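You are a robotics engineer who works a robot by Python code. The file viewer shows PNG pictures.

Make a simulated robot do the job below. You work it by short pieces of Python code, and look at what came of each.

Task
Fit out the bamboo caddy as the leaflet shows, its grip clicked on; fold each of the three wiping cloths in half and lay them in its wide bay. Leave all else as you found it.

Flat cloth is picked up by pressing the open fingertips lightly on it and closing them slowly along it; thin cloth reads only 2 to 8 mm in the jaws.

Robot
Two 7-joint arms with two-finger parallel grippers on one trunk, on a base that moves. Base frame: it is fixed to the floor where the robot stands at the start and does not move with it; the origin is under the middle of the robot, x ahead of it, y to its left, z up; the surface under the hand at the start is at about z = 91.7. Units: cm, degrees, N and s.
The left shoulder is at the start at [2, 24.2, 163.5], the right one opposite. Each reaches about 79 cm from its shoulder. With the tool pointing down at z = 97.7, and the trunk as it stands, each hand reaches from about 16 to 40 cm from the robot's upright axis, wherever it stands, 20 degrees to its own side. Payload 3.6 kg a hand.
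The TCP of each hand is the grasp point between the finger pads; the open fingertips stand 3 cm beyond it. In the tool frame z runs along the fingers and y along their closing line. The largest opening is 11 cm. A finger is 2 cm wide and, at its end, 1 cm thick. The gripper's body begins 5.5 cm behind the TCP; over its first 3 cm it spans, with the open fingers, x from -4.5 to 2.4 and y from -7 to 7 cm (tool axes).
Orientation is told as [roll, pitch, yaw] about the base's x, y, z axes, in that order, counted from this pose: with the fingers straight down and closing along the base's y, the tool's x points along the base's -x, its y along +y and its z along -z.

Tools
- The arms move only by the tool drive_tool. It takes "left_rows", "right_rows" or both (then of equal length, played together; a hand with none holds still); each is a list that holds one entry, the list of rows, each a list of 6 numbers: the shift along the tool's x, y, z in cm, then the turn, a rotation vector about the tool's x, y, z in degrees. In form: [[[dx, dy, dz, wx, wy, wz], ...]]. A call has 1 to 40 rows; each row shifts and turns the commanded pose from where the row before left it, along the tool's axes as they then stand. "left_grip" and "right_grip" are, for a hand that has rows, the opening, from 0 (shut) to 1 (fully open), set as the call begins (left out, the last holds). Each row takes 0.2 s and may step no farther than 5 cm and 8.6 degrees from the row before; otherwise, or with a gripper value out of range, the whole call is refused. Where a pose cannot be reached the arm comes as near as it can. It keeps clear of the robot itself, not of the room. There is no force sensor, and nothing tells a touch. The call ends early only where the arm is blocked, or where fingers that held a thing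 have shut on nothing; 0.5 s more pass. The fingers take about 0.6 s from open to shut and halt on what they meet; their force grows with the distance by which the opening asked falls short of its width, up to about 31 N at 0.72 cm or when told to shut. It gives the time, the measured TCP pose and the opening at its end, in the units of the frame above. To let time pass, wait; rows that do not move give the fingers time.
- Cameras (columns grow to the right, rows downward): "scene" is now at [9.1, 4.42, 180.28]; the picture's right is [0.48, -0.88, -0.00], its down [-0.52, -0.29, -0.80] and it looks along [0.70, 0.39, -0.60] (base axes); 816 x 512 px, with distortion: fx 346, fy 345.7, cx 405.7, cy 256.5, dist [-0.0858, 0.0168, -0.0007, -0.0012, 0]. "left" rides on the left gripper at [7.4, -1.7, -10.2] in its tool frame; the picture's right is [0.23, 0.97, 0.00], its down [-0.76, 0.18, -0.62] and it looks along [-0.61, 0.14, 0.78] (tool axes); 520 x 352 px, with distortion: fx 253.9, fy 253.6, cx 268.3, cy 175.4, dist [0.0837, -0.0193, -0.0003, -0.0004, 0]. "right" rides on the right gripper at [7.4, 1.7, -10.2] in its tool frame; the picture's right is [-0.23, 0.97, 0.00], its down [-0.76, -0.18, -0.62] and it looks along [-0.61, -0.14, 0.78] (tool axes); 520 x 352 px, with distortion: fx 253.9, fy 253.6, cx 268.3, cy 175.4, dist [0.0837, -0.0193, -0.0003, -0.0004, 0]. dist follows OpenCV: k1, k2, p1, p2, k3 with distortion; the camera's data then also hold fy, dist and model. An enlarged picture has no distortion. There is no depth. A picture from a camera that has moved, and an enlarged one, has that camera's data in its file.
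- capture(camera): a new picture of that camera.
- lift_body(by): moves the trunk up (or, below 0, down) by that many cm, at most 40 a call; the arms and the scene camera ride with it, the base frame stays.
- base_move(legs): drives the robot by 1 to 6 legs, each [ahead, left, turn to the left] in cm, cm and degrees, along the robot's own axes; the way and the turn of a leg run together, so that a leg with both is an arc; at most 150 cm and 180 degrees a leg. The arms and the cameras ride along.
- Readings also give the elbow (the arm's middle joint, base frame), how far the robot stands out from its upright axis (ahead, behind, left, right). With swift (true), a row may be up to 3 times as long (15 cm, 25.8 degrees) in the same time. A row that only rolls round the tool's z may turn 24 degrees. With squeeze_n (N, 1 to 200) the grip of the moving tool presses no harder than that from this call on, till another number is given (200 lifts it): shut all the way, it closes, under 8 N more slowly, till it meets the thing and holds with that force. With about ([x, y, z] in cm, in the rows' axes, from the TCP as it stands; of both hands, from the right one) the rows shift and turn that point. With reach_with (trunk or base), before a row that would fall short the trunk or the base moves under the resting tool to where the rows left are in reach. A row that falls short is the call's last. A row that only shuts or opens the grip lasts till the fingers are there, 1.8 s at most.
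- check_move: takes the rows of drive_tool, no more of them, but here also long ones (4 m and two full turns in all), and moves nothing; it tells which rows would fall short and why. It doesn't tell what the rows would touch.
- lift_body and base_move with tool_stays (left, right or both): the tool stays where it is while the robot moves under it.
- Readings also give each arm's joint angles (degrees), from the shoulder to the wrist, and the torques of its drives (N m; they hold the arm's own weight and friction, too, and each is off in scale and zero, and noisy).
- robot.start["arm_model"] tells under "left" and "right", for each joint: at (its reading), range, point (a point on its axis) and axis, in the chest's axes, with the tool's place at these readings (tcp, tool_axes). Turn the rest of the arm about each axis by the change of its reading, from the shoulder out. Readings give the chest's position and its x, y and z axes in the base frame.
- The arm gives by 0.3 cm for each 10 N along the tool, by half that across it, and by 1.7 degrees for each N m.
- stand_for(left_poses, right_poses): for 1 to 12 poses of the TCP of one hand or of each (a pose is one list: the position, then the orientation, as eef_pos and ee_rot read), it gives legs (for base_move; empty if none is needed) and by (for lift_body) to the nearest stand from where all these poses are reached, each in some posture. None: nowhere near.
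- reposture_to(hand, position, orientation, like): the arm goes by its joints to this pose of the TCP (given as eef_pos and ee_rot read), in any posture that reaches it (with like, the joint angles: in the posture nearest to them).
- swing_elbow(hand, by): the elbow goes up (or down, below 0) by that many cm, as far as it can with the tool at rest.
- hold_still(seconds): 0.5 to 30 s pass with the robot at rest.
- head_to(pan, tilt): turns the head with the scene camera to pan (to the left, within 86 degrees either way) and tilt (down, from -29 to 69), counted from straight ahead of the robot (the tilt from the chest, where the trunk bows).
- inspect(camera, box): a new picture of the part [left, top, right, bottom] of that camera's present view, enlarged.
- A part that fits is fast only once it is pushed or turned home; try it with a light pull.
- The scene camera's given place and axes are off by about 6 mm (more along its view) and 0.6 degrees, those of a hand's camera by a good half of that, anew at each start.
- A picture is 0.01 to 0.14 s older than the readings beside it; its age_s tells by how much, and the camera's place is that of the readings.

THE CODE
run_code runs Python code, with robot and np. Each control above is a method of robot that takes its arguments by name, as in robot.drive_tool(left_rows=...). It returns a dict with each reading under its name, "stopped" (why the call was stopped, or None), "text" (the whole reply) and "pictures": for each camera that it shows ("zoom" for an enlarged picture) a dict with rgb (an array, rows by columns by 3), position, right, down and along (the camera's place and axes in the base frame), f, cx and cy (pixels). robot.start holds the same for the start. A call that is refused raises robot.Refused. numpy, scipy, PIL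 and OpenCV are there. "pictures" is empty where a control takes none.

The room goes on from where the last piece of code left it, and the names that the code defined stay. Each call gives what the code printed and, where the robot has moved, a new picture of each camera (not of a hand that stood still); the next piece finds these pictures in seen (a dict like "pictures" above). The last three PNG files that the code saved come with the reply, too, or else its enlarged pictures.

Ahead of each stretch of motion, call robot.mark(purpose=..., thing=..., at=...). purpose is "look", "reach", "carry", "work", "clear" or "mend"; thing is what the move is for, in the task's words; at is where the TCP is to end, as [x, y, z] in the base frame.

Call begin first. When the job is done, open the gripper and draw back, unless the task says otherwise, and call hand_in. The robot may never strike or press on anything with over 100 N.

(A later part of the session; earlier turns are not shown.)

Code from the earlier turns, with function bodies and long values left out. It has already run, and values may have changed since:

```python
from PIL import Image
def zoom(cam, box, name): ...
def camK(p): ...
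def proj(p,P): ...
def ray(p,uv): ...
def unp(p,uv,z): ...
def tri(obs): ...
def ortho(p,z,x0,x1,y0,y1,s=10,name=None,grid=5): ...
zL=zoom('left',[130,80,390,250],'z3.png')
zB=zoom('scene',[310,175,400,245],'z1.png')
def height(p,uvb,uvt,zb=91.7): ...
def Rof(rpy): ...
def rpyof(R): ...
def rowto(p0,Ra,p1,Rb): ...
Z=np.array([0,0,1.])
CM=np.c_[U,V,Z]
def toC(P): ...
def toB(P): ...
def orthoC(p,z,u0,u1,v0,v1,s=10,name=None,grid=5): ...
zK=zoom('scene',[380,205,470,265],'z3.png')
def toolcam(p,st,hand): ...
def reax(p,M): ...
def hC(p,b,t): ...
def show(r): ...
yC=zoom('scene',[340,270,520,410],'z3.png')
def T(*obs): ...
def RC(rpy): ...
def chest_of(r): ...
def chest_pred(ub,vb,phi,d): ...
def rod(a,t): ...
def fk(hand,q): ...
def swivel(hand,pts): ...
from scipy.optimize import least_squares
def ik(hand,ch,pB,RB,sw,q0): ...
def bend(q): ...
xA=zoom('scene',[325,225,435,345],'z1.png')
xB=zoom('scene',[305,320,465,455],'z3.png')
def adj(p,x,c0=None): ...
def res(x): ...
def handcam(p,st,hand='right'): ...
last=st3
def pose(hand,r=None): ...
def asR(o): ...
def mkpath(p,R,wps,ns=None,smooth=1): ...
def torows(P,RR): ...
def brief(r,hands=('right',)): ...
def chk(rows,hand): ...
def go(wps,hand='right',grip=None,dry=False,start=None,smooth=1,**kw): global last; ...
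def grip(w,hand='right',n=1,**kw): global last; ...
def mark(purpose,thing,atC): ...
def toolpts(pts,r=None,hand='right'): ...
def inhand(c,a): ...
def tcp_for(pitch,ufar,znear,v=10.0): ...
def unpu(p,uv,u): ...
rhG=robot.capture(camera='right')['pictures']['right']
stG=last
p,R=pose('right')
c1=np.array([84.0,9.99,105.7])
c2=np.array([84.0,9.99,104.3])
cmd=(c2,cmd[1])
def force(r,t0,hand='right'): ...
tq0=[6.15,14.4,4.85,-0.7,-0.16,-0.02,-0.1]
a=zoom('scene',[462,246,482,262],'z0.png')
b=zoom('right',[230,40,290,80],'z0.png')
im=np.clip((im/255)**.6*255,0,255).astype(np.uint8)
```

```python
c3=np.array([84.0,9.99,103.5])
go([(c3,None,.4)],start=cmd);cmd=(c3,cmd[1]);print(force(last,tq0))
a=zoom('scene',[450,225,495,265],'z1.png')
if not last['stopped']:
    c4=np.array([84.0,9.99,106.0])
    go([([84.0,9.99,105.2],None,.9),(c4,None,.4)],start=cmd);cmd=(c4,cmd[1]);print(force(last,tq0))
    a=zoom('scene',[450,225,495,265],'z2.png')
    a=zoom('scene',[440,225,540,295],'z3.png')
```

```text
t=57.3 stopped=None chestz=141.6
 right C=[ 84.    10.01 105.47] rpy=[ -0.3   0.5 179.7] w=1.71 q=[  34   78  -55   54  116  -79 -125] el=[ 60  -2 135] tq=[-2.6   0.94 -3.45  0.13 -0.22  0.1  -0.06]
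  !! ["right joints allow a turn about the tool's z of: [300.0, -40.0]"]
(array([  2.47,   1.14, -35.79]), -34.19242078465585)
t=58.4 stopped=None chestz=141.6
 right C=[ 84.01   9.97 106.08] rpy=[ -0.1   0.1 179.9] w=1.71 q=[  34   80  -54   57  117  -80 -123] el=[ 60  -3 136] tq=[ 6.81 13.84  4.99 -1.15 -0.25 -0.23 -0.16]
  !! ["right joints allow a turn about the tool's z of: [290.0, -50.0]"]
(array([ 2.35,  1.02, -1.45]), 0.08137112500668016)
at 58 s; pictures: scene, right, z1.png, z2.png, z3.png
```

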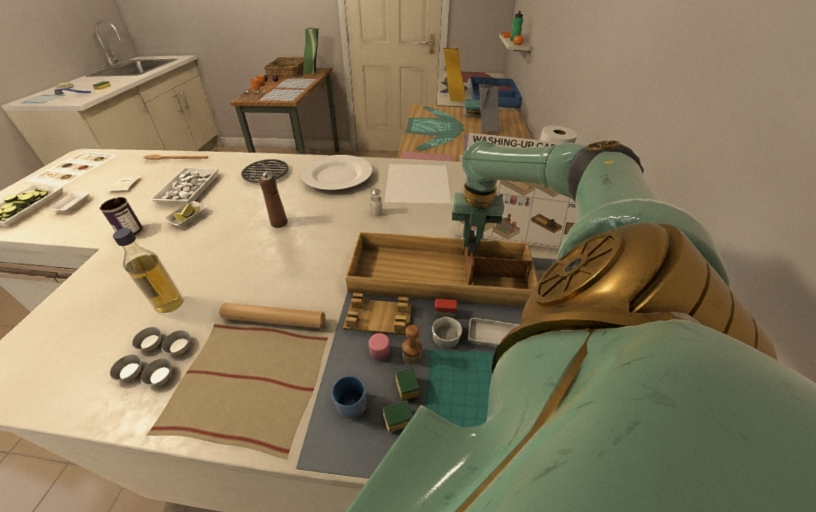

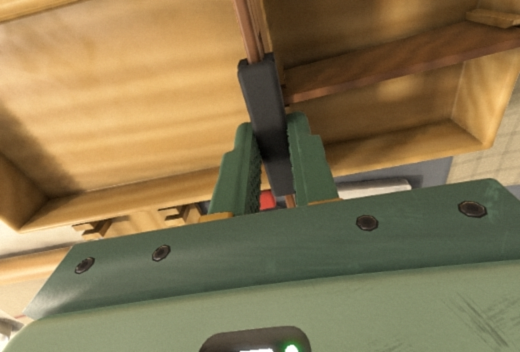

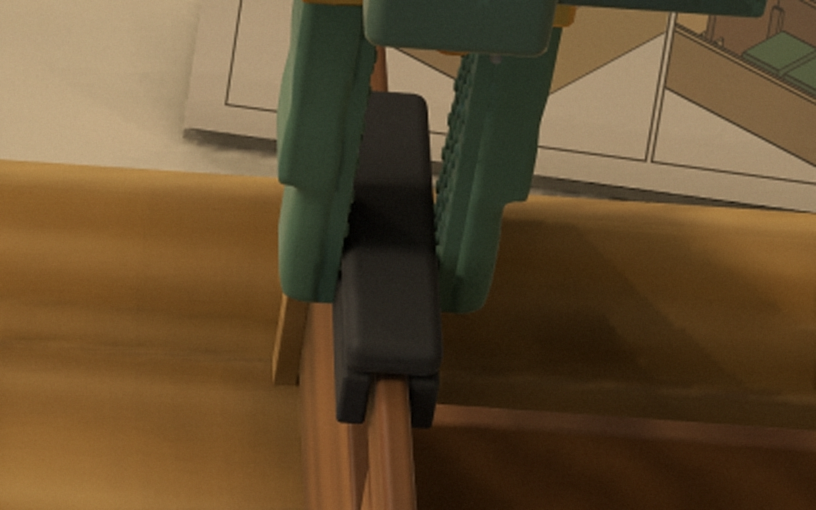

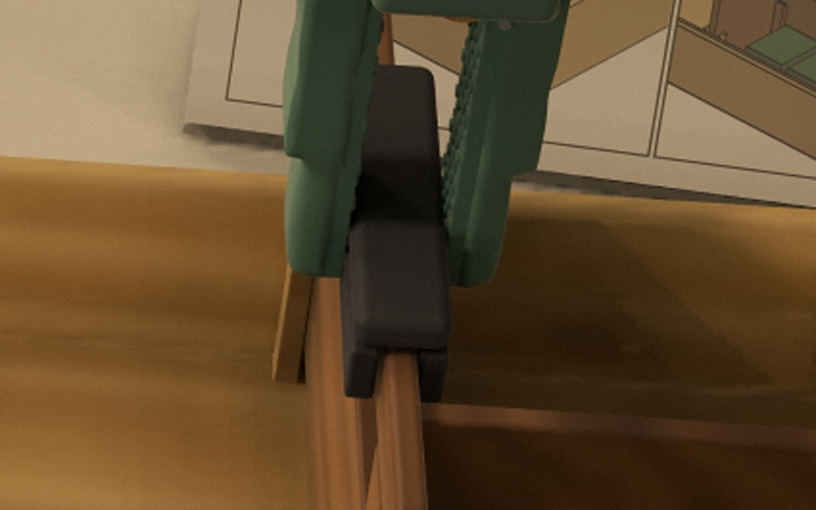

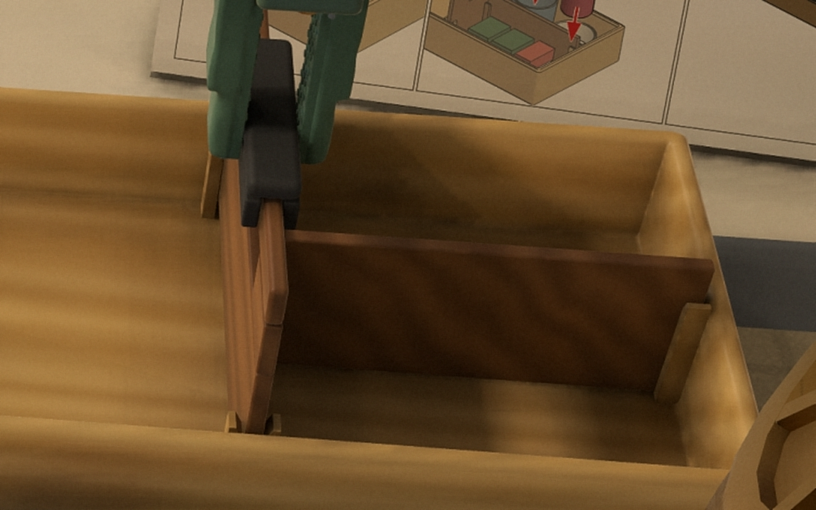

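```python
def circfit(obs,x0):
    def f(x):
        e=[]
        for p,uv in obs:
            P=toC(unp(p,uv,x[2])); e+=list(np.linalg.norm(P[:,:2]-x[:2],axis=1)-x[3])
        return np.array(e)
    s=least_squares(f,x0);return s.x,np.abs(s.fun).max()
print('bowl',circfit([(zK,[(98,278),(290,280),(195,201),(190,358)]),(yC,[(388,365),(478,370),(433,321),(433,405)]),(xA,[(630,437),(756,447),(693,388),(695,487)])],[64,15,95,3.2]))
print('bowl h',hC(xB,(630,100),(633,77)))
print('cup h',hC(xB,(283,364),(275,319)))
mark('work','grip clicked onto the handle',[84.0,10.0,105.1])
c5=np.array([84.0,9.99,105.05])
go([(c5,None,.5)],start=cmd);cmd=(c5,cmd[1]);print(force(last,tq0))
mark('clear','grip of the caddy',[83,10.3,109.5])
go([(c5+[0,0,.3],None,1),(c5+[0,0,1.5],None,2),([83,10.3,109.5],None,3)],start=cmd,grip=3.2)
mark('reach','white bowl',[66,17.1,102.5])
go([([70,15,108],[0,18,145],3.2),([65.9,17.1,102.5],[0,22,135],2.8)],grip=2.0)
rhB=robot.capture(camera='right')['pictures']['right'];stB=last
orthoC(handcam(rhB,last),94.8,55,75,5,27,40,'z1.png',1)
a=zoom('scene',[440,215,550,305],'z2.png')
```

```text
bowl (array([64.9 , 14.71, 94.68,  3.29]), np.float64(0.1837766105787484))
bowl h (array([61.85, 14.66, 91.7 ]), array([61.85, 14.67, 94.13]))
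cup h (array([44.24, 32.28, 91.7 ]), array([44.32, 32.14, 96.77]))
t=59.0 stopped=None chestz=141.6
 right C=[ 83.98   9.97 105.48] rpy=[ -0.3   0.4 179.9] w=1.71 q=[  34   79  -54   56  117  -79 -124] el=[ 60  -2 136] tq=[ 5.27 12.15  4.05 -1.09 -0.32 -0.07 -0.13]
  !! ["right joints allow a turn about the tool's z of: [300.0, -50.0]"]
(array([ 3.08,  0.95, -6.63]), -4.566676932398051)
t=60.4 stopped=None chestz=141.5
 right C=[ 82.95  10.27 109.58] rpy=[ -0.1   0.3 179.9] w=3.22 q=[  34   86  -54   66  119  -82 -118] el=[ 60  -5 139] tq=[ 6.6  13.78  5.91 -1.13  0.04 -0.18 -0.2 ]
  !! ["right joints allow a turn about the tool's z of: [290.0, -50.0]"]
t=62.7 stopped=None chestz=141.5
 right C=[ 65.86  17.08 102.52] rpy=[  0.   22.2 135.4] w=2.01 q=[ 26  78 -58 109  81 -96  -8] el=[ 60  -3 134] tq=[ 6.65 10.63  5.03  0.99 -0.28 -0.5  -0.14]
  !! ["right joints allow a turn about the tool's z of: [180.0, -160.0]"]
at 63 s; pictures: scene, right, z1.png, z2.png
```

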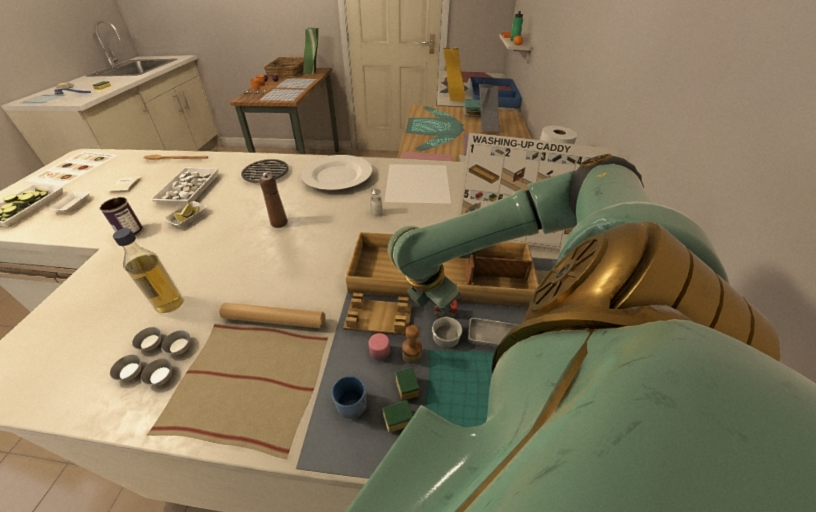

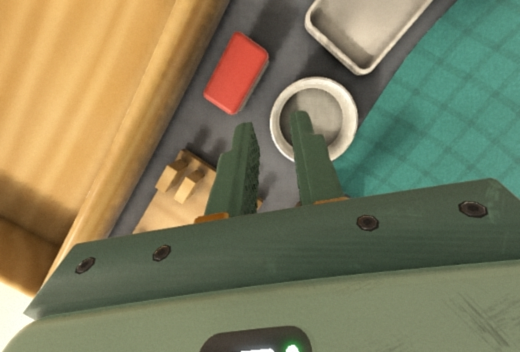

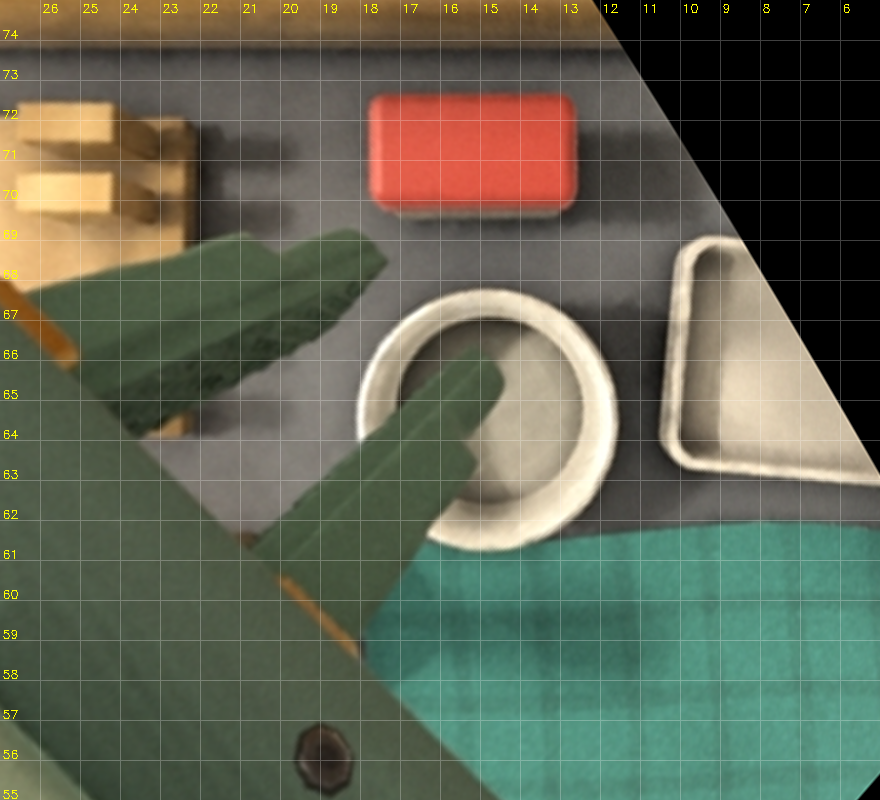

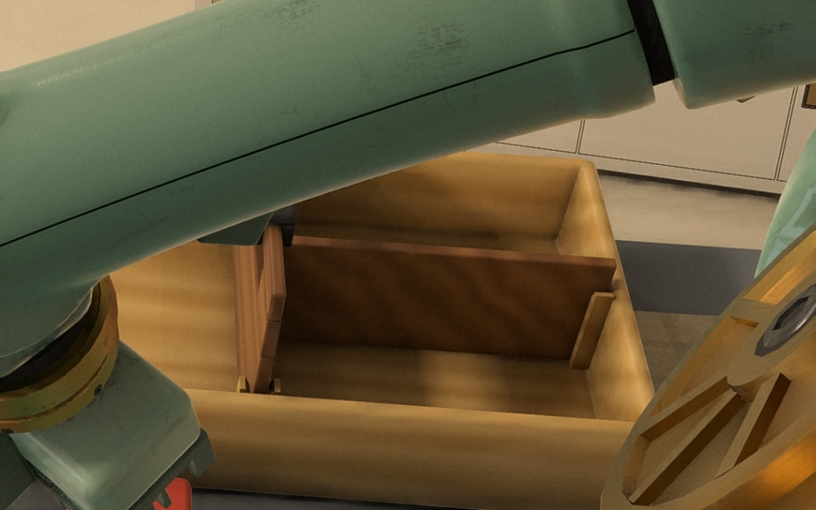

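```python
Rg=Rof([0,22,135]);bc=np.array([64.52,14.82,93.85])
pg=bc-3.1*Rg[:,1]-2.1*Rg[:,2];print(pg)
mark('reach','white bowl',pg)
go([(pg+[-.1,.1,3],Rg,2),(pg,Rg,1.5)])
grip(0,squeeze_n=20)
p,R=pose('right');bowl_in=R.T@(np.array([64.52,14.82,91.7])-p);print(bowl_in)
a=zoom('right',[170,30,430,220],'z1.png')
Rp=Rof([0,22,180]);pp=np.array([88.3,-1.9,92.45])-Rp@bowl_in;print(pp)
```

```text
[66.16 17.57 95.8 ]
t=64.0 stopped=None chestz=141.4
 right C=[66.17 17.52 95.83] rpy=[  0.5  21.9 135.1] w=2.01 q=[ 26  70 -64  98  74 -88 -12] el=[ 59  -1 130] tq=[ 6.27  9.92  5.01  1.3  -0.36 -0.35 -0.17]
  !! ["right joints allow a turn about the tool's z of: [180.0, -160.0]"]
t=65.5 stopped=None chestz=141.4
 right C=[66.15 17.53 95.85] rpy=[  0.3  21.7 135.1] w=0.59 q=[ 26  70 -64  98  74 -88 -12] el=[ 59  -1 130] tq=[ 6.41 10.07  4.84  1.46 -0.39 -0.18 -0.1 ]
  !! ["right joints allow a turn about the tool's z of: [180.0, -160.0]"]
[-0.83  3.05  4.15]
[87.51  1.15 96.61]
at 66 s; pictures: scene, right, z1.png
```

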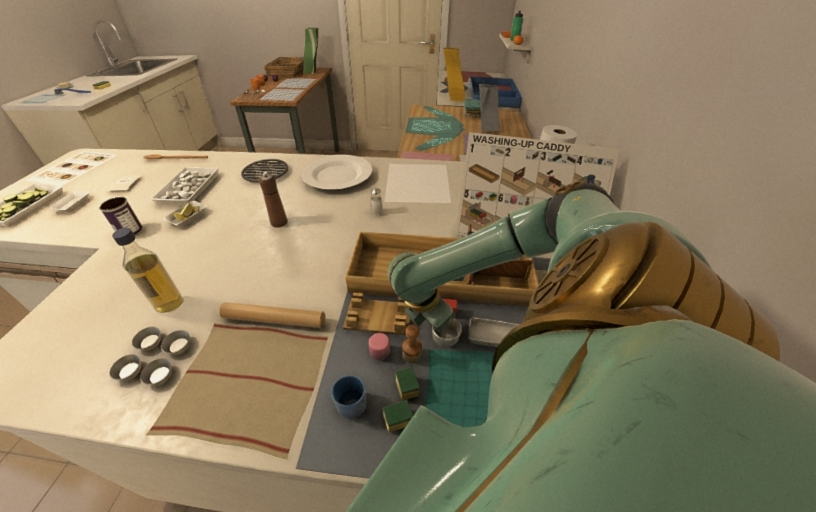

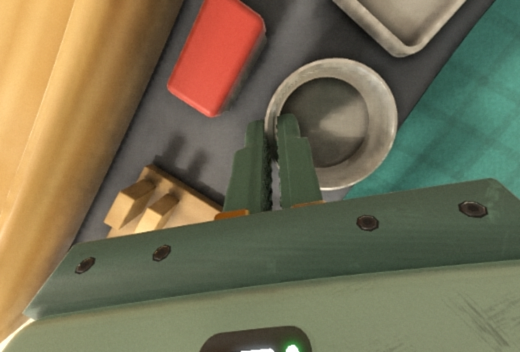

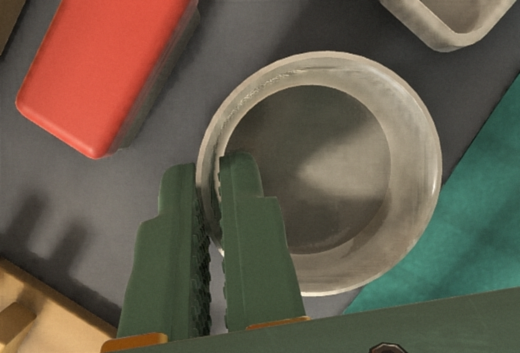

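```python
mark('carry','white bowl',pp)
go([(p+[0,0,3],None,1.6),(p+[.5,-1.5,8.5],[0,22,142],3),([76,3,105.5],[0,22,176],3.4),([87.3,1.15,105],Rp,3),(pp+[0,0,6.6],None,1.8)])
rhx=robot.capture(camera='right')['pictures']['right']
h=handcam(rhx,last)
i1=orthoC(h,97.4,80,95,-9,12,36,None,1);i2=orthoC(h,102.05,80,95,-9,12,36,None,1)
Image.fromarray(np.vstack([i1,i2])).save('z1.png')
a=zoom('scene',[460,205,560,295],'z2.png')
```

```text
t=68.9 stopped=None chestz=141.4
 right C=[ 87.46   1.04 103.23] rpy=[  0.   22.1 179.6] w=0.53 q=[  17   90  -64   65  103  -34 -128] el=[ 59  -6 139] tq=[ 3.73 17.21  3.95 -2.58 -0.29  0.16 -0.11]
  !! ["right joints allow a turn about the tool's z of: [300.0, -40.0]"]
at 69 s; pictures: scene, right, z1.png, z2.png
```

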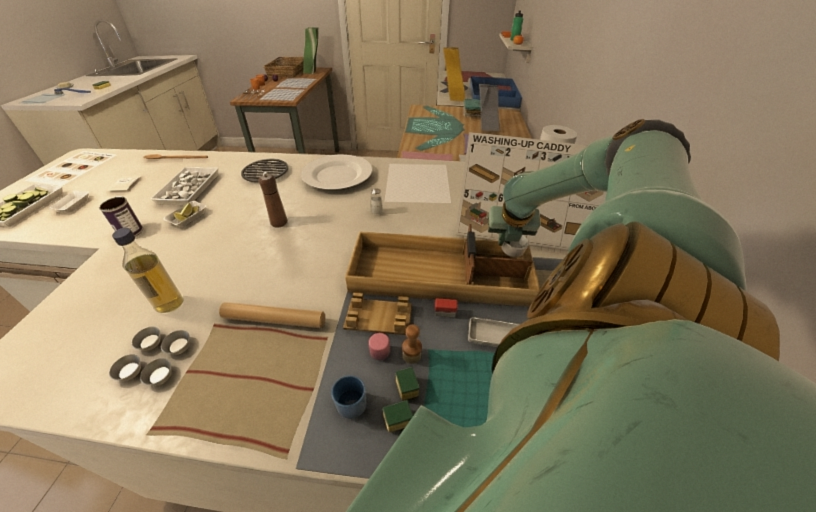

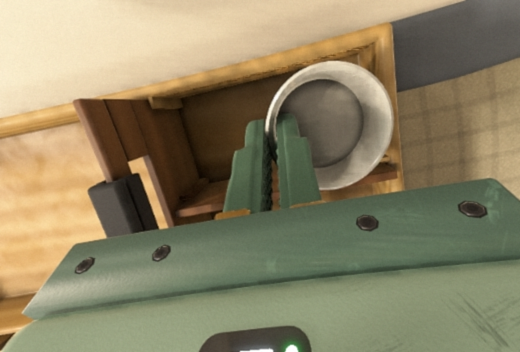

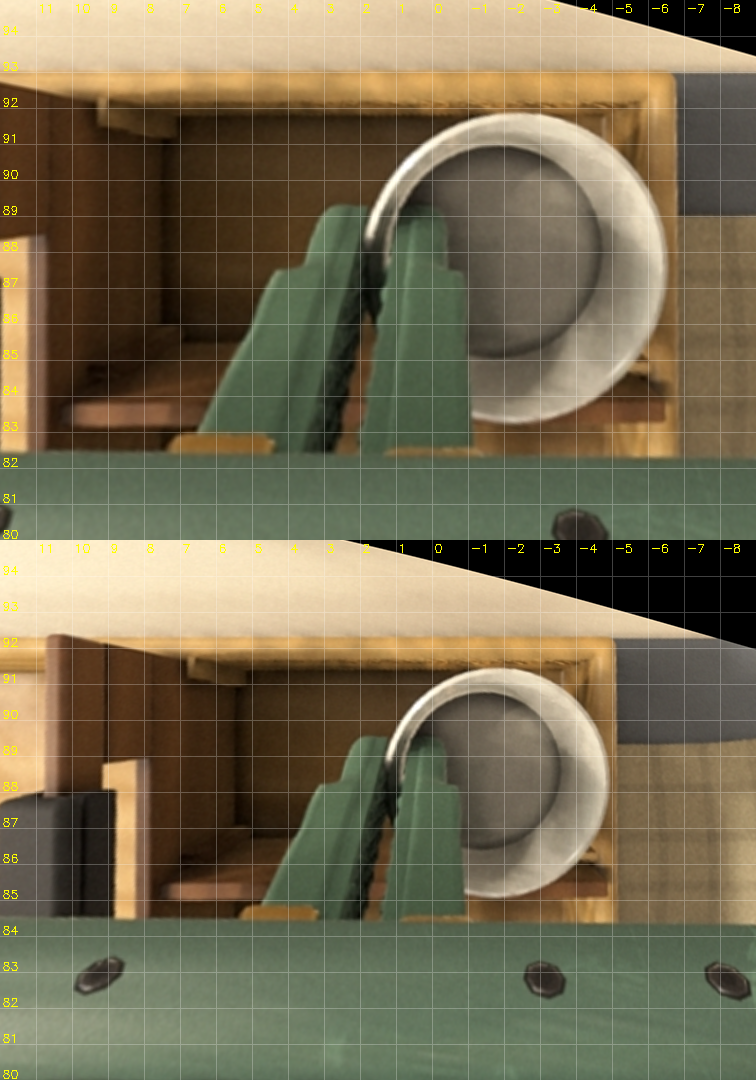

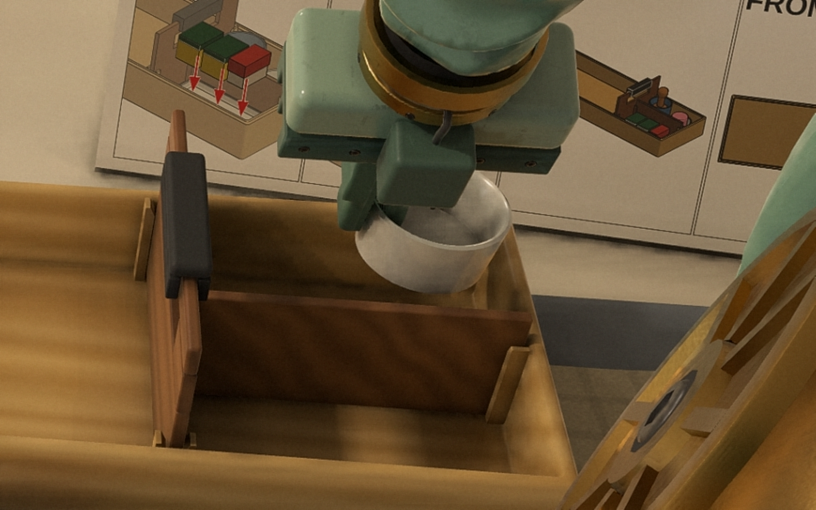

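```python
p,R=pose('right');t0=last['right_joint torques']
c=np.array([87.52,1.0,97.05])
go([([87.52,1.0,98.2],Rp,1.7),(c,None,.6)]);print(force(last,t0))
a=zoom('right',[170,30,430,220],'z1.png')
mark('clear','white bowl',[86.5,1,106])
grip(1.8,squeeze_n=200)
b=zoom('right',[170,30,430,220],'z2.png')
```

```text
t=70.3 stopped=None chestz=141.4
 right C=[87.5   1.06 97.24] rpy=[   0.4   22.1 -179.8] w=0.56 q=[  17   79  -63   52  104  -32 -136] el=[ 59  -4 134] tq=[ 4.25 15.12  3.26 -2.5  -0.18  0.1  -0.06]
  !! ["right joints allow a turn about the tool's z of: [310.0, -30.0]"]
(array([ 4.11,  1.07, -6.16]), -2.9852459868960874)
t=71.0 stopped=None chestz=141.4
 right C=[87.48  1.   97.04] rpy=[ -0.1  22.  179.9] w=1.86 q=[  17   79  -63   52  105  -32 -137] el=[ 59  -4 134] tq=[ 3.74 16.95  3.24 -2.42 -0.07  0.2  -0.19]
  !! ["right joints allow a turn about the tool's z of: [310.0, -30.0]"]
at 71 s; pictures: scene, right, z1.png, z2.png
```

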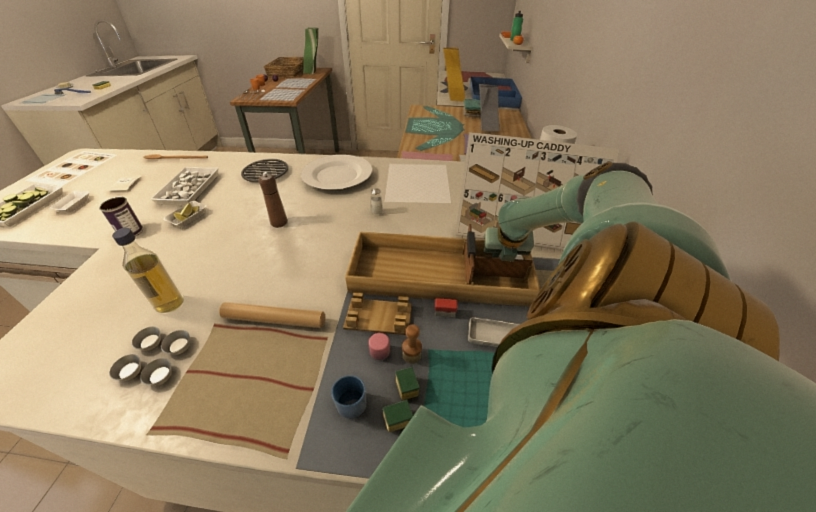

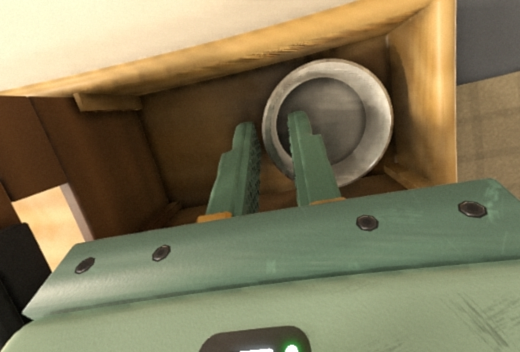

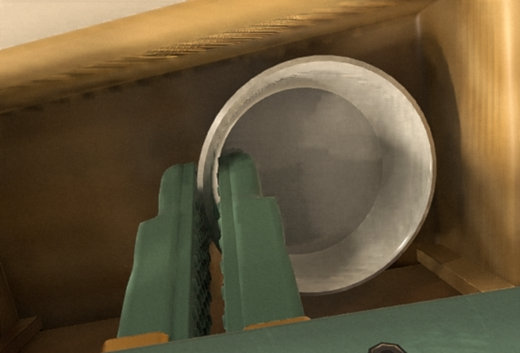

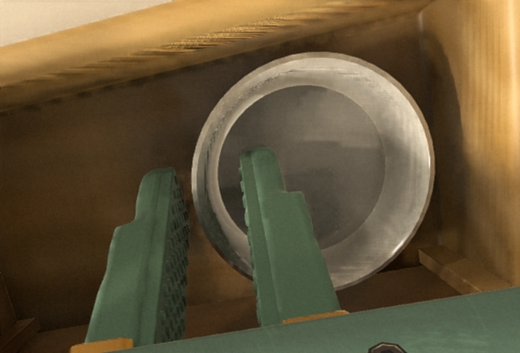

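```python
Rcup=Rof([0,25,208])
go([([88.8,2.6,104],Rcup,3),([88.8,2.6,99],Rcup,2)],dry=True)
p,R=pose('right')
go([(p+[-.2,0,3],None,2),(p+[-1,-.3,8.5],None,3)])
a=zoom('scene',[460,225,550,295],'z2.png')
mark('reach','blue cup',[47.5,29.8,103.5])
go([([70,4,107.5],[0,23,186],3.8),([50,26,106],Rcup,4),([47.4,29.8,103.5],Rcup,2.5)])
rhC=robot.capture(camera='right')['pictures']['right'];stC=last
orthoC(handcam(rhC,last),96.8,38,60,20,42,36,'z1.png',1);
```

```text
CHECK 7 right hand would fall short: row 6, 7 (row 6: joint 7 at its end (1 is at the shoulder); short by 1.3 cm and 0.0 degrees; another posture of the arm reaches the last pose; with reach_with the robot looks for a place from which the rows are in reach)
t=72.3 stopped=None chestz=141.4
 right C=[ 86.54   0.67 105.51] rpy=[ -0.1  22.  179.9] w=1.86 q=[  15   96  -64   72  104  -33 -127] el=[ 59  -7 142] tq=[ 3.99 16.38  4.25 -3.09 -0.1   0.01 -0.2 ]
  !! ["right joints allow a turn about the tool's z of: [300.0, -40.0]"]
t=76.1 stopped=None chestz=141.5
 right C=[ 47.22  29.69 103.5 ] rpy=[   0.2   24.9 -151.7] w=1.86 q=[  34   59  -76  133   56 -110  -38] el=[ 58   4 126] tq=[ 6.25  5.76  4.08  4.1  -0.53 -0.31 -0.2 ]
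  !! ["right joints allow a turn about the tool's z of: [280.0, -160.0]"]
at 76 s; pictures: scene, right, z2.png, z1.png
```

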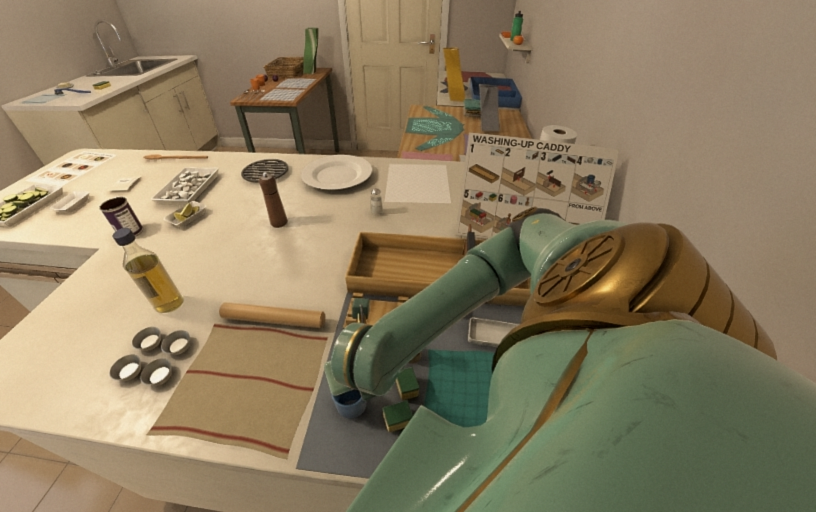

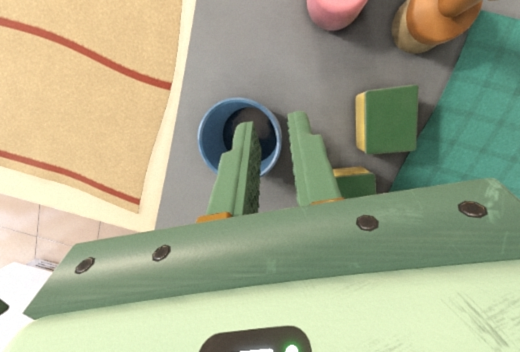

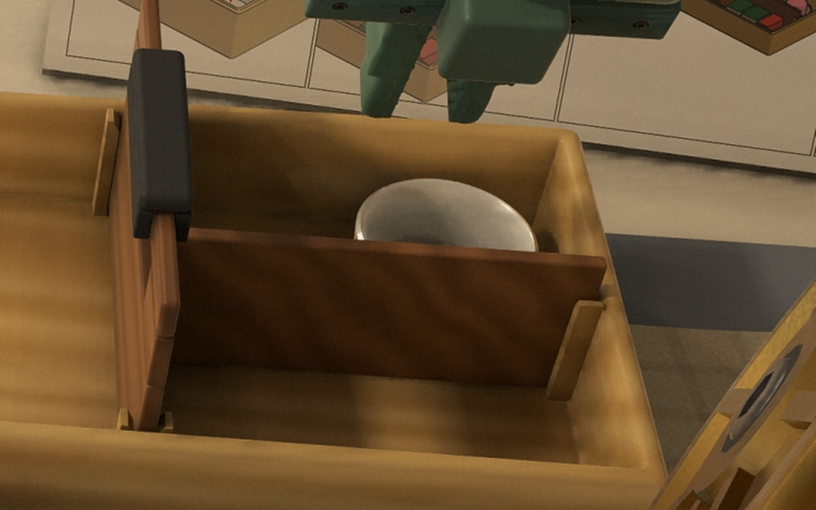

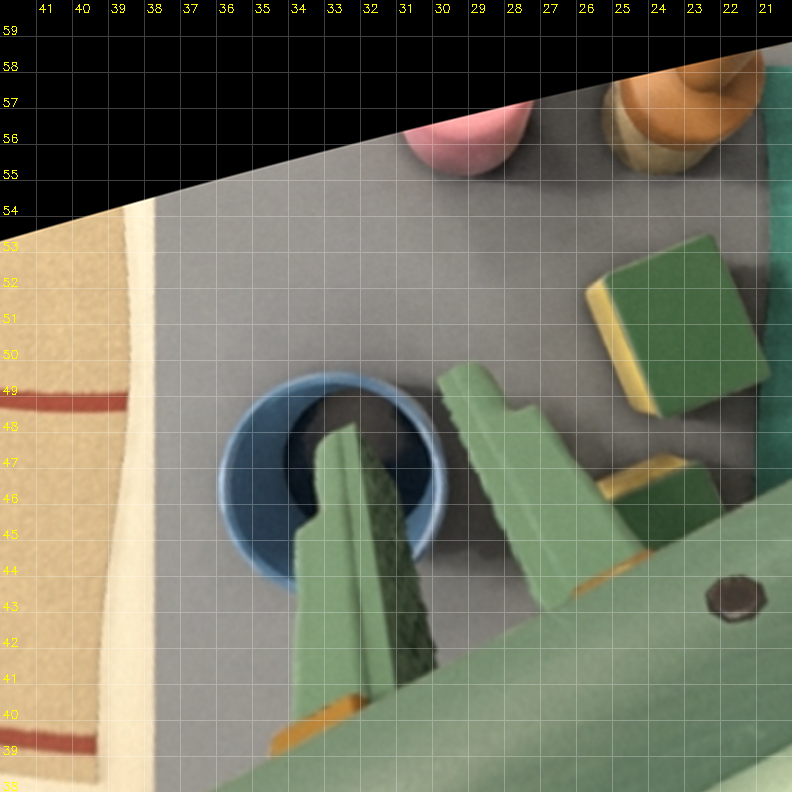

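```python
hC_=handcam(rhC,stC);hG_=handcam(rhG,stG)
def circpts(h,z,c,r,angs): return proj(h,toB([[c[0]+r*np.cos(a),c[1]+r*np.sin(a),z] for a in np.radians(angs)]))
print('cup',circfit([(hC_,circpts(hC_,96.8,(46.5,32.8),3.16,[0,90,140,270])),(hG_,circpts(hG_,93.7,(48.43,34.28),3.78,[90,135,180,225,270]))],[46.5,32.8,96.8,3.1]))
ch=chest_of(last);print('swivel now',swivel('right',fk('right',last['right_joint angles'])[2]))
def bodyclear(p,R,boxes):
    # distance of the hand's body to boxes (lo,hi) in counter frame
    g=[[x,y,z] for x in np.linspace(-2.4,2.4,9) for y in np.linspace(-7,7,29) for z in (-5.5,-7,-8.5,-11)]+[[x,y,z] for x in (-4.5,-3.5) for y in (-1.8,0,1.8) for z in (-5.5,-8.5,-11)]
    P=np.array(g)@R.T+p
    return [round(float(np.linalg.norm(np.maximum(np.maximum(np.array(lo)-P,P-np.array(hi)),0),axis=1).min()),2) for lo,hi in boxes]
BOX=[([80,9.1,101.8],[88,10.9,103.7]),([75.8,9.7,92],[92.3,10.3,103.0]),([83.8,-6,92],[84.4,9.7,98.7])]
for psi,lean in ((208,25),(200,25),(200,20),(195,20),(190,20),(200,15),(208,18)):
    R=Rof([0,lean,psi]);p=np.array([88.3,5.4,96.9])+3.0*R[:,1]-2.3*R[:,2]
    s=''
    for d in (22,28):
        c_=ch if d==22 else chest_pred(8.6,16.7,60.7,d)
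        q,e,el=ik('right',c_,toB(p),CM@R,100,[17,79,-63,52,104,-32,-137]);s+=' d%d %s e%.1f'%(d,np.round(q).astype(int),e)
    print(psi,lean,p,bodyclear(p,R,BOX),s)
```

```text
cup (array([46.62, 32.71, 97.5 ,  3.03]), np.float64(0.043169128201564266))
swivel now 80.43172261266076
208 25 [88.85  2.29 98.98] [1.4, 2.32, 3.37]  d22 [ -18   69    0   55   96  -44 -172] e1.6 d28 [ 127  106 -147   67  104  -46 -171] e1.4
200 25 [88.41  2.25 98.98] [1.03, 1.92, 3.46]  d22 [ -15   70   -5   53   96  -42 -166] e0.0 d28 [ 127  107 -147   69   96  -46 -156] e1.0
200 20 [88.59  2.31 99.06] [0.99, 1.9, 4.0]  d22 [  -4   71  -15   46  102  -50 -168] e0.0 d28 [ -36   76   19   61  102  -54 -160] e0.0
195 20 [88.32  2.3  99.06] [0.75, 1.63, 4.09]  d22 [  -6   71  -13   49   98  -50 -159] e0.0 d28 [ -38   75   20   63   99  -55 -151] e0.0
190 20 [88.05  2.31 99.06] [0.44, 1.28, 4.25]  d22 [  -8   71  -11   52   94  -50 -149] e0.0 d28 [ -39   75   22   65   95  -55 -143] e0.0
200 15 [88.77  2.38 99.12] [0.97, 1.89, 4.57]  d22 [  11   70  -28   38  109  -57 -171] e0.0 d28 [ -22   78    5   55  108  -62 -161] e0.0
208 18 [89.08  2.42 99.09] [1.25, 2.17, 4.23]  d22 [  -5   70  -11   48  101  -54 -172] e1.7 d28 [ -27   76   11   56  108  -58 -172] e0.3
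at 76 s; pictures: none, as the robot has not moved
```

```python
Rg=Rof([0,22,206]);cc=np.array([46.62,32.71,96.5])
pg=cc+2.82*Rg[:,1]-2.1*Rg[:,2];print(pg)
mark('reach','blue cup',pg)
go([(pg+[-.1,0,2.8],Rg,2),(pg,Rg,1.4)])
grip(0,squeeze_n=22)
p,R=pose('right');cup_in=R.T@(np.array([46.62,32.71,91.7])-p);print(cup_in)
a=zoom('right',[130,30,390,220],'z1.png')
Rp=Rof([0,22,196]);pp=np.array([88.3,5.35,92.45])-Rp@cup_in;print(pp,bodyclear(pp,Rp,BOX))
```

```text
[47.15 29.83 98.45]
t=77.4 stopped=None chestz=141.5
 right C=[47.09 29.85 98.48] rpy=[  -0.3   22.1 -154.2] w=1.86 q=[  31   56  -77  124   51 -101  -40] el=[ 57   4 124] tq=[ 7.07  5.62  4.11  3.63 -0.49 -0.3  -0.18]
  !! ["right joints allow a turn about the tool's z of: [280.0, -160.0]"]
t=78.2 stopped=None chestz=141.5
 right C=[47.13 29.84 98.51] rpy=[  -0.5   22.1 -154.3] w=0.62 q=[  31   56  -77  124   51 -100  -41] el=[ 57   4 125] tq=[ 6.63  6.19  3.98  3.88 -0.49 -0.31 -0.21]
  !! ["right joints allow a turn about the tool's z of: [280.0, -160.0]"]
[-1.84 -2.75  6.63]
[88.31  2.49 99.28] [0.75, 1.64, 4.12]
at 78 s; pictures: scene, right, z1.png
```

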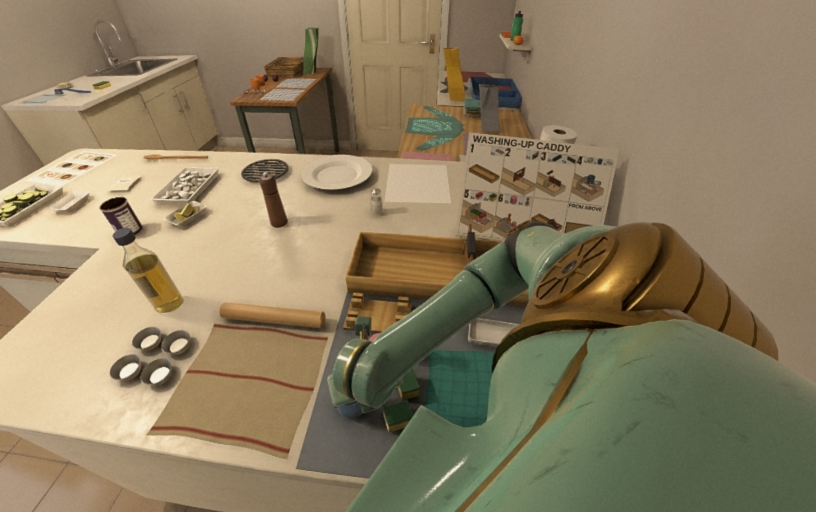

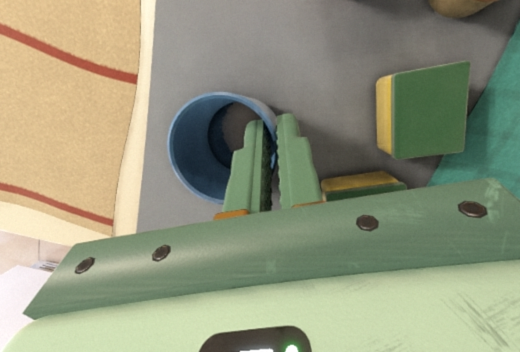

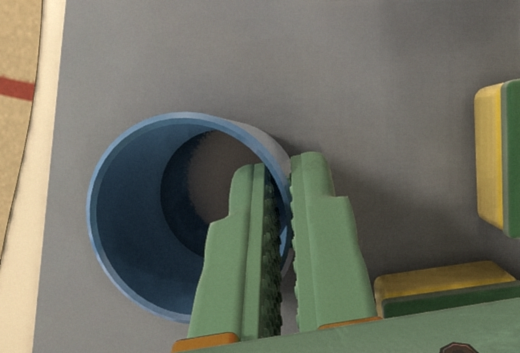

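```python
mark('carry','blue cup',pp)
go([(p+[0,0,3],None,1.6),(p+[1,-2.5,9.5],[0,22,203],3.2),([58,10,108.5],[0,22,199],3.8),([74,1.3,108],Rp,3.8),([87.8,1.9,107.6],Rp,3),(pp+[0,-.1,6.9],None,1.5)])
rhx=robot.capture(camera='right')['pictures']['right']
h=handcam(rhx,last)
zt=pose('right')[0][2]-98.51+97.5
i1=orthoC(h,97.4,80,95,-7,14,36,None,1);i2=orthoC(h,zt,80,95,-7,14,36,None,1)
Image.fromarray(np.vstack([i1,i2])).save('z1.png')
a=zoom('scene',[445,205,545,295],'z2.png')
```

```text
CHECK 23 right hand would fall short: row 7, 8, 9 (row 7: joint 4 at its end (1 is at the shoulder); short by 1.1 cm and 0.0 degrees; another posture of the arm reaches the last pose; with reach_with the robot looks for a place from which the rows are in reach)
Traceback (most recent call last):
  File "code64", line 2, in <module>
    go([(p+[0,0,3],None,1.6),(p+[1,-2.5,9.5],[0,22,203],3.2),([58,10,108.5],[0,22,199],3.8),([74,1.3,108],Rp,3.8),([87.8,1.9,107.6],Rp,3),(pp+[0,-.1,6.9],None,1.5)])
    ~~^^^^^^^^^^^^^^^^^^^^^^^^^^^^^^^^^^^^^^^^^^^^^^^^^^^^^^^^^^^^^^^^^^^^^^^^^^^^^^^^^^^^^^^^^^^^^^^^^^^^^^^^^^^^^^^^^^^^^^^^^^^^^^^^^^^^^^^^^^^^^^^^^^^^^^^^^^^^^^^
  File "code26", line 38, in go
    if not dry: raise RuntimeError('falls short')
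                ^^^^^^^^^^^^^^^^^^^^^^^^^^^^^^^^^
RuntimeError: falls short
at 78 s; pictures: scene
```

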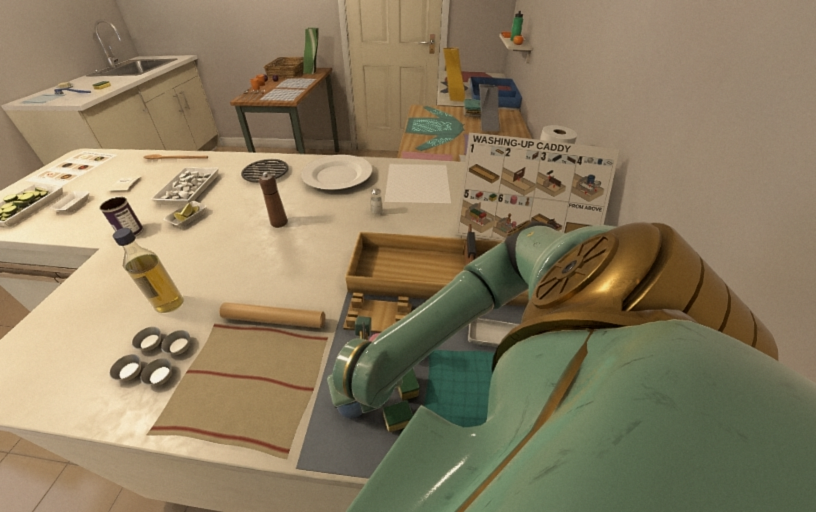

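```python
print('knob',T((xB,(510,41)),(zB,(513,459)),(yC,(326,383)),(zL,(160,279))))
go([(p+[0,0,3],None,1.6),(p+[2,0,8],[0,22,204],3.2),([56,25,109.7],[0,22,201],3.5),([66,12,109.5],[0,22,198],3.8),([75,1.5,108],Rp,3.8),([87.8,1.9,107.6],Rp,3),(pp+[0,-.1,6.9],None,1.5)])
rhx=robot.capture(camera='right')['pictures']['right']
h=handcam(rhx,last)
zt=pose('right')[0][2]-98.51+97.5
i1=orthoC(h,97.4,80,95,-7,14,36,None,1);i2=orthoC(h,zt,80,95,-7,14,36,None,1)
Image.fromarray(np.vstack([i1,i2])).save('z1.png')
a=zoom('scene',[445,205,545,295],'z2.png')
```

```text
knob (array([60.49, 22.32, 98.34]), [0.34, 0.18, 0.11, 0.33])
t=83.3 stopped=None chestz=141.4
 right C=[ 88.42   2.52 106.37] rpy=[   0.3   22.1 -163.8] w=0.59 q=[  23   93  -67   65  117  -35 -157] el=[ 59  -7 141] tq=[ 3.68 17.09  4.35 -2.54 -0.18  0.3  -0.08]
  !! ["right joints allow a turn about the tool's z of: [330.0, -10.0]"]
at 83 s; pictures: scene, right, z1.png, z2.png
```

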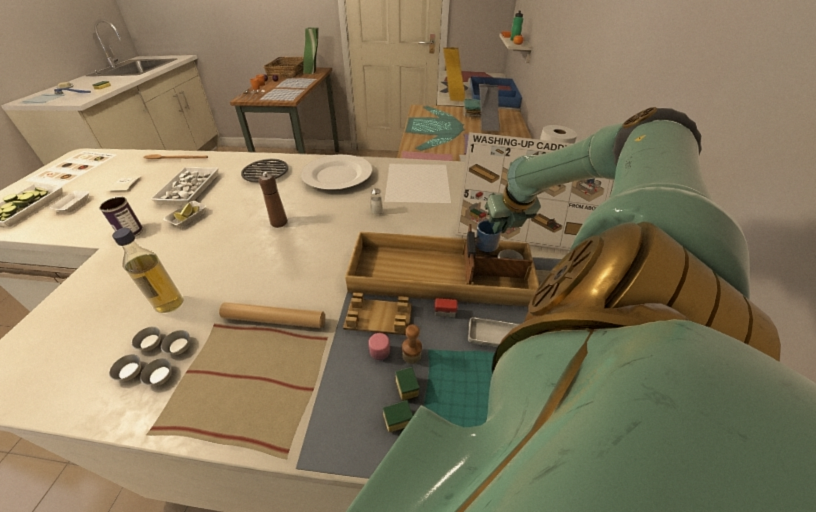

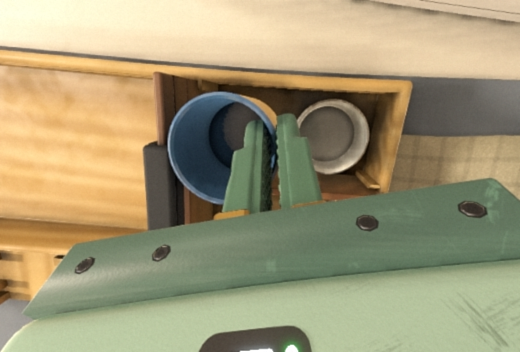

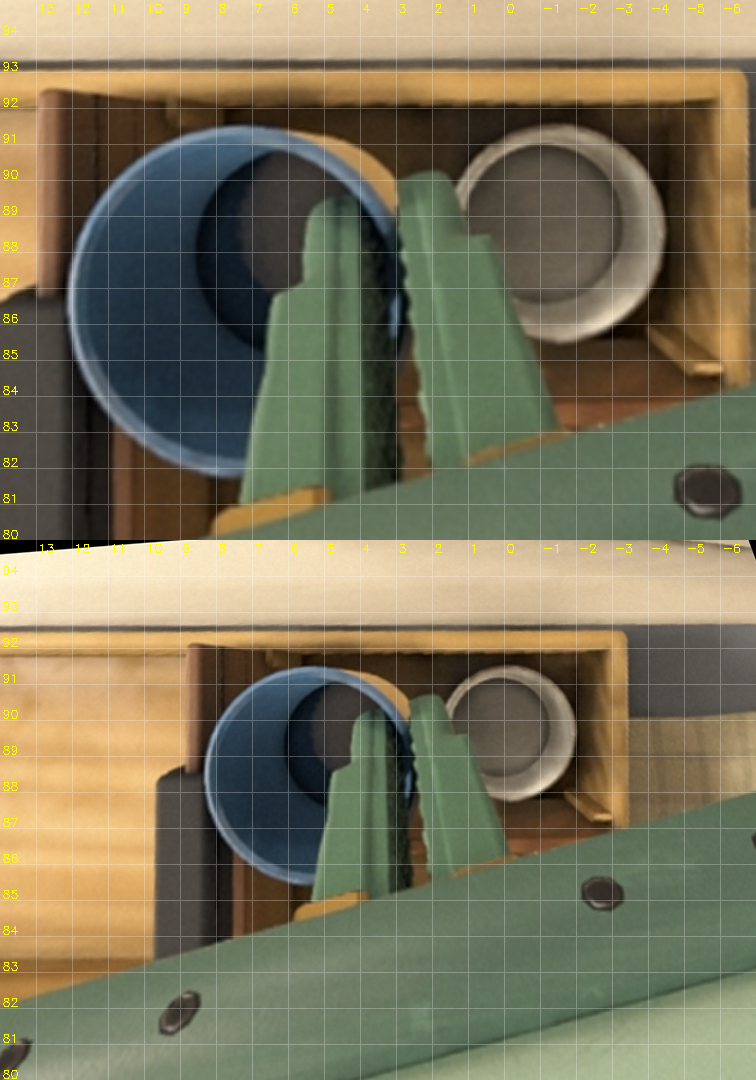

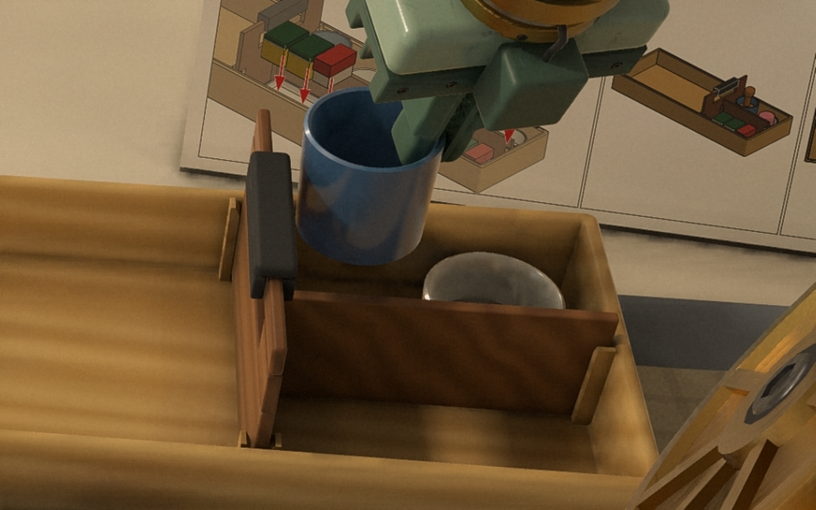

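```python
p,R=pose('right');t0=last['right_joint torques']
c=np.array([88.27,2.45,99.2])
go([([88.27,2.45,100.4],Rp,1.7),(c,None,.6)]);print(force(last,t0))
mark('clear','blue cup',[87,2,106])
grip(1.6,squeeze_n=200)
b=zoom('right',[130,30,390,220],'z1.png')
```

```text
t=85.2 stopped=None chestz=141.4
 right C=[88.16  2.4  99.42] rpy=[  -0.5   22.2 -164.2] w=0.59 q=[  20   82  -67   53  122  -30 -167] el=[ 59  -5 135] tq=[ 3.41 13.95  3.2  -2.2  -0.05  0.06 -0.22]
  !! ["right joints allow a turn about the tool's z of: [360.0, 0.0]"]
(array([ 3.81,  1.01, -8.03]), -5.187401888342301)
t=85.6 stopped=None chestz=141.4
 right C=[88.24  2.5  99.11] rpy=[  -0.1   22.  -163.9] w=1.58 q=[  20   81  -67   52  121  -31 -166] el=[ 59  -5 135] tq=[ 4.72 16.19  3.5  -2.68 -0.1   0.26 -0.11]
  !! ["right joints allow a turn about the tool's z of: [360.0, 0.0]"]
at 86 s; pictures: scene, right, z1.png
```

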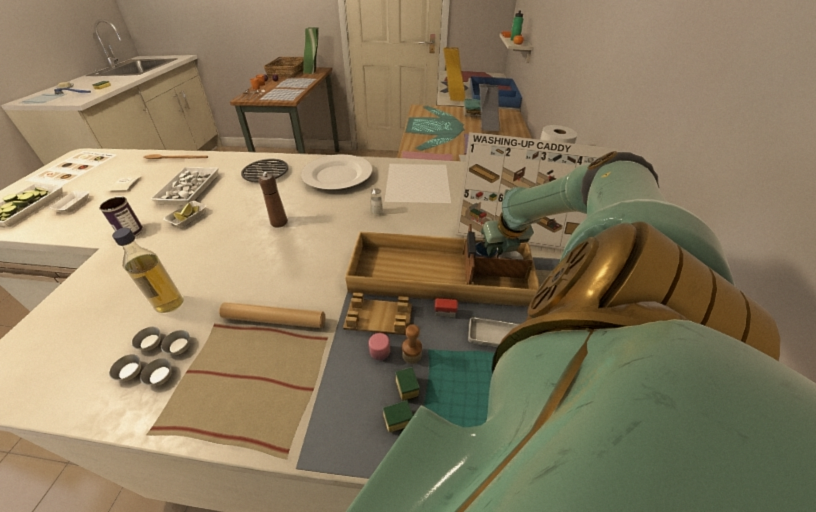

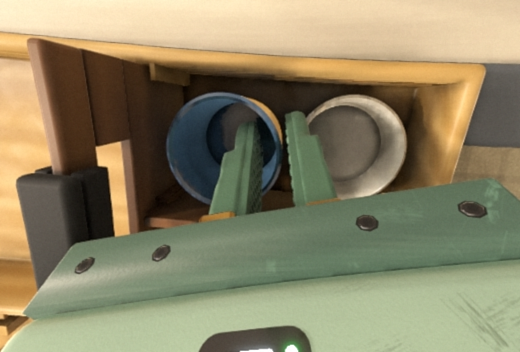

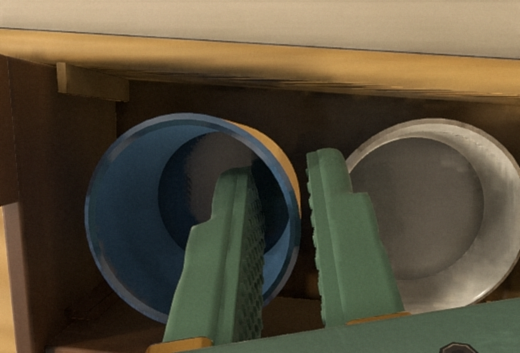

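```python
p,R=pose('right')
go([(p+[-.1,-.05,2.5],None,1.8),(p+[-1.2,-.6,7],[0,20,192],3),([72,-2.5,106],[0,4,177],3.6),([64.9,-2.7,100.5],[0,0,174.5],2.8)],grip=2.0,dry=True)
go([(p+[-.1,-.05,2.5],None,1.8),(p+[-1.2,-.6,7],[0,20,192],3)])
mark('reach','white tray',[64.9,-2.7,100.5])
go([([72,-2.5,106],[0,4,177],3.6),([64.9,-2.7,100.5],[0,0,174.5],2.8)],grip=2.0)
rhT=robot.capture(camera='right')['pictures']['right'];stT=last
orthoC(handcam(rhT,last),93.1,58,74,-8,14,45,'z1.png',1)
a=zoom('right',[90,20,330,180],'z2.png')
```

```text
CHECK 13 every row is in reach
t=87.0 stopped=None chestz=141.4
 right C=[ 87.     1.84 106.2 ] rpy=[   0.    20.3 -168.1] w=1.58 q=[  21   95  -66   69  116  -35 -149] el=[ 59  -7 142] tq=[ 4.01 15.97  4.12 -3.04 -0.13  0.05 -0.14]
  !! ["right joints allow a turn about the tool's z of: [320.0, -20.0]"]
t=89.8 stopped=None chestz=141.4
 right C=[ 64.93  -2.64 100.64] rpy=[  0.3  -0.1 174.8] w=1.98 q=[   6  106  -78  104  102  -18 -114] el=[ 58  -8 147] tq=[ 1.74 14.69  1.51 -1.17  0.   -0.17 -0.19]
  !! ["right joints allow a turn about the tool's z of: [340.0, -60.0]"]
at 90 s; pictures: scene, right, z1.png, z2.png
```

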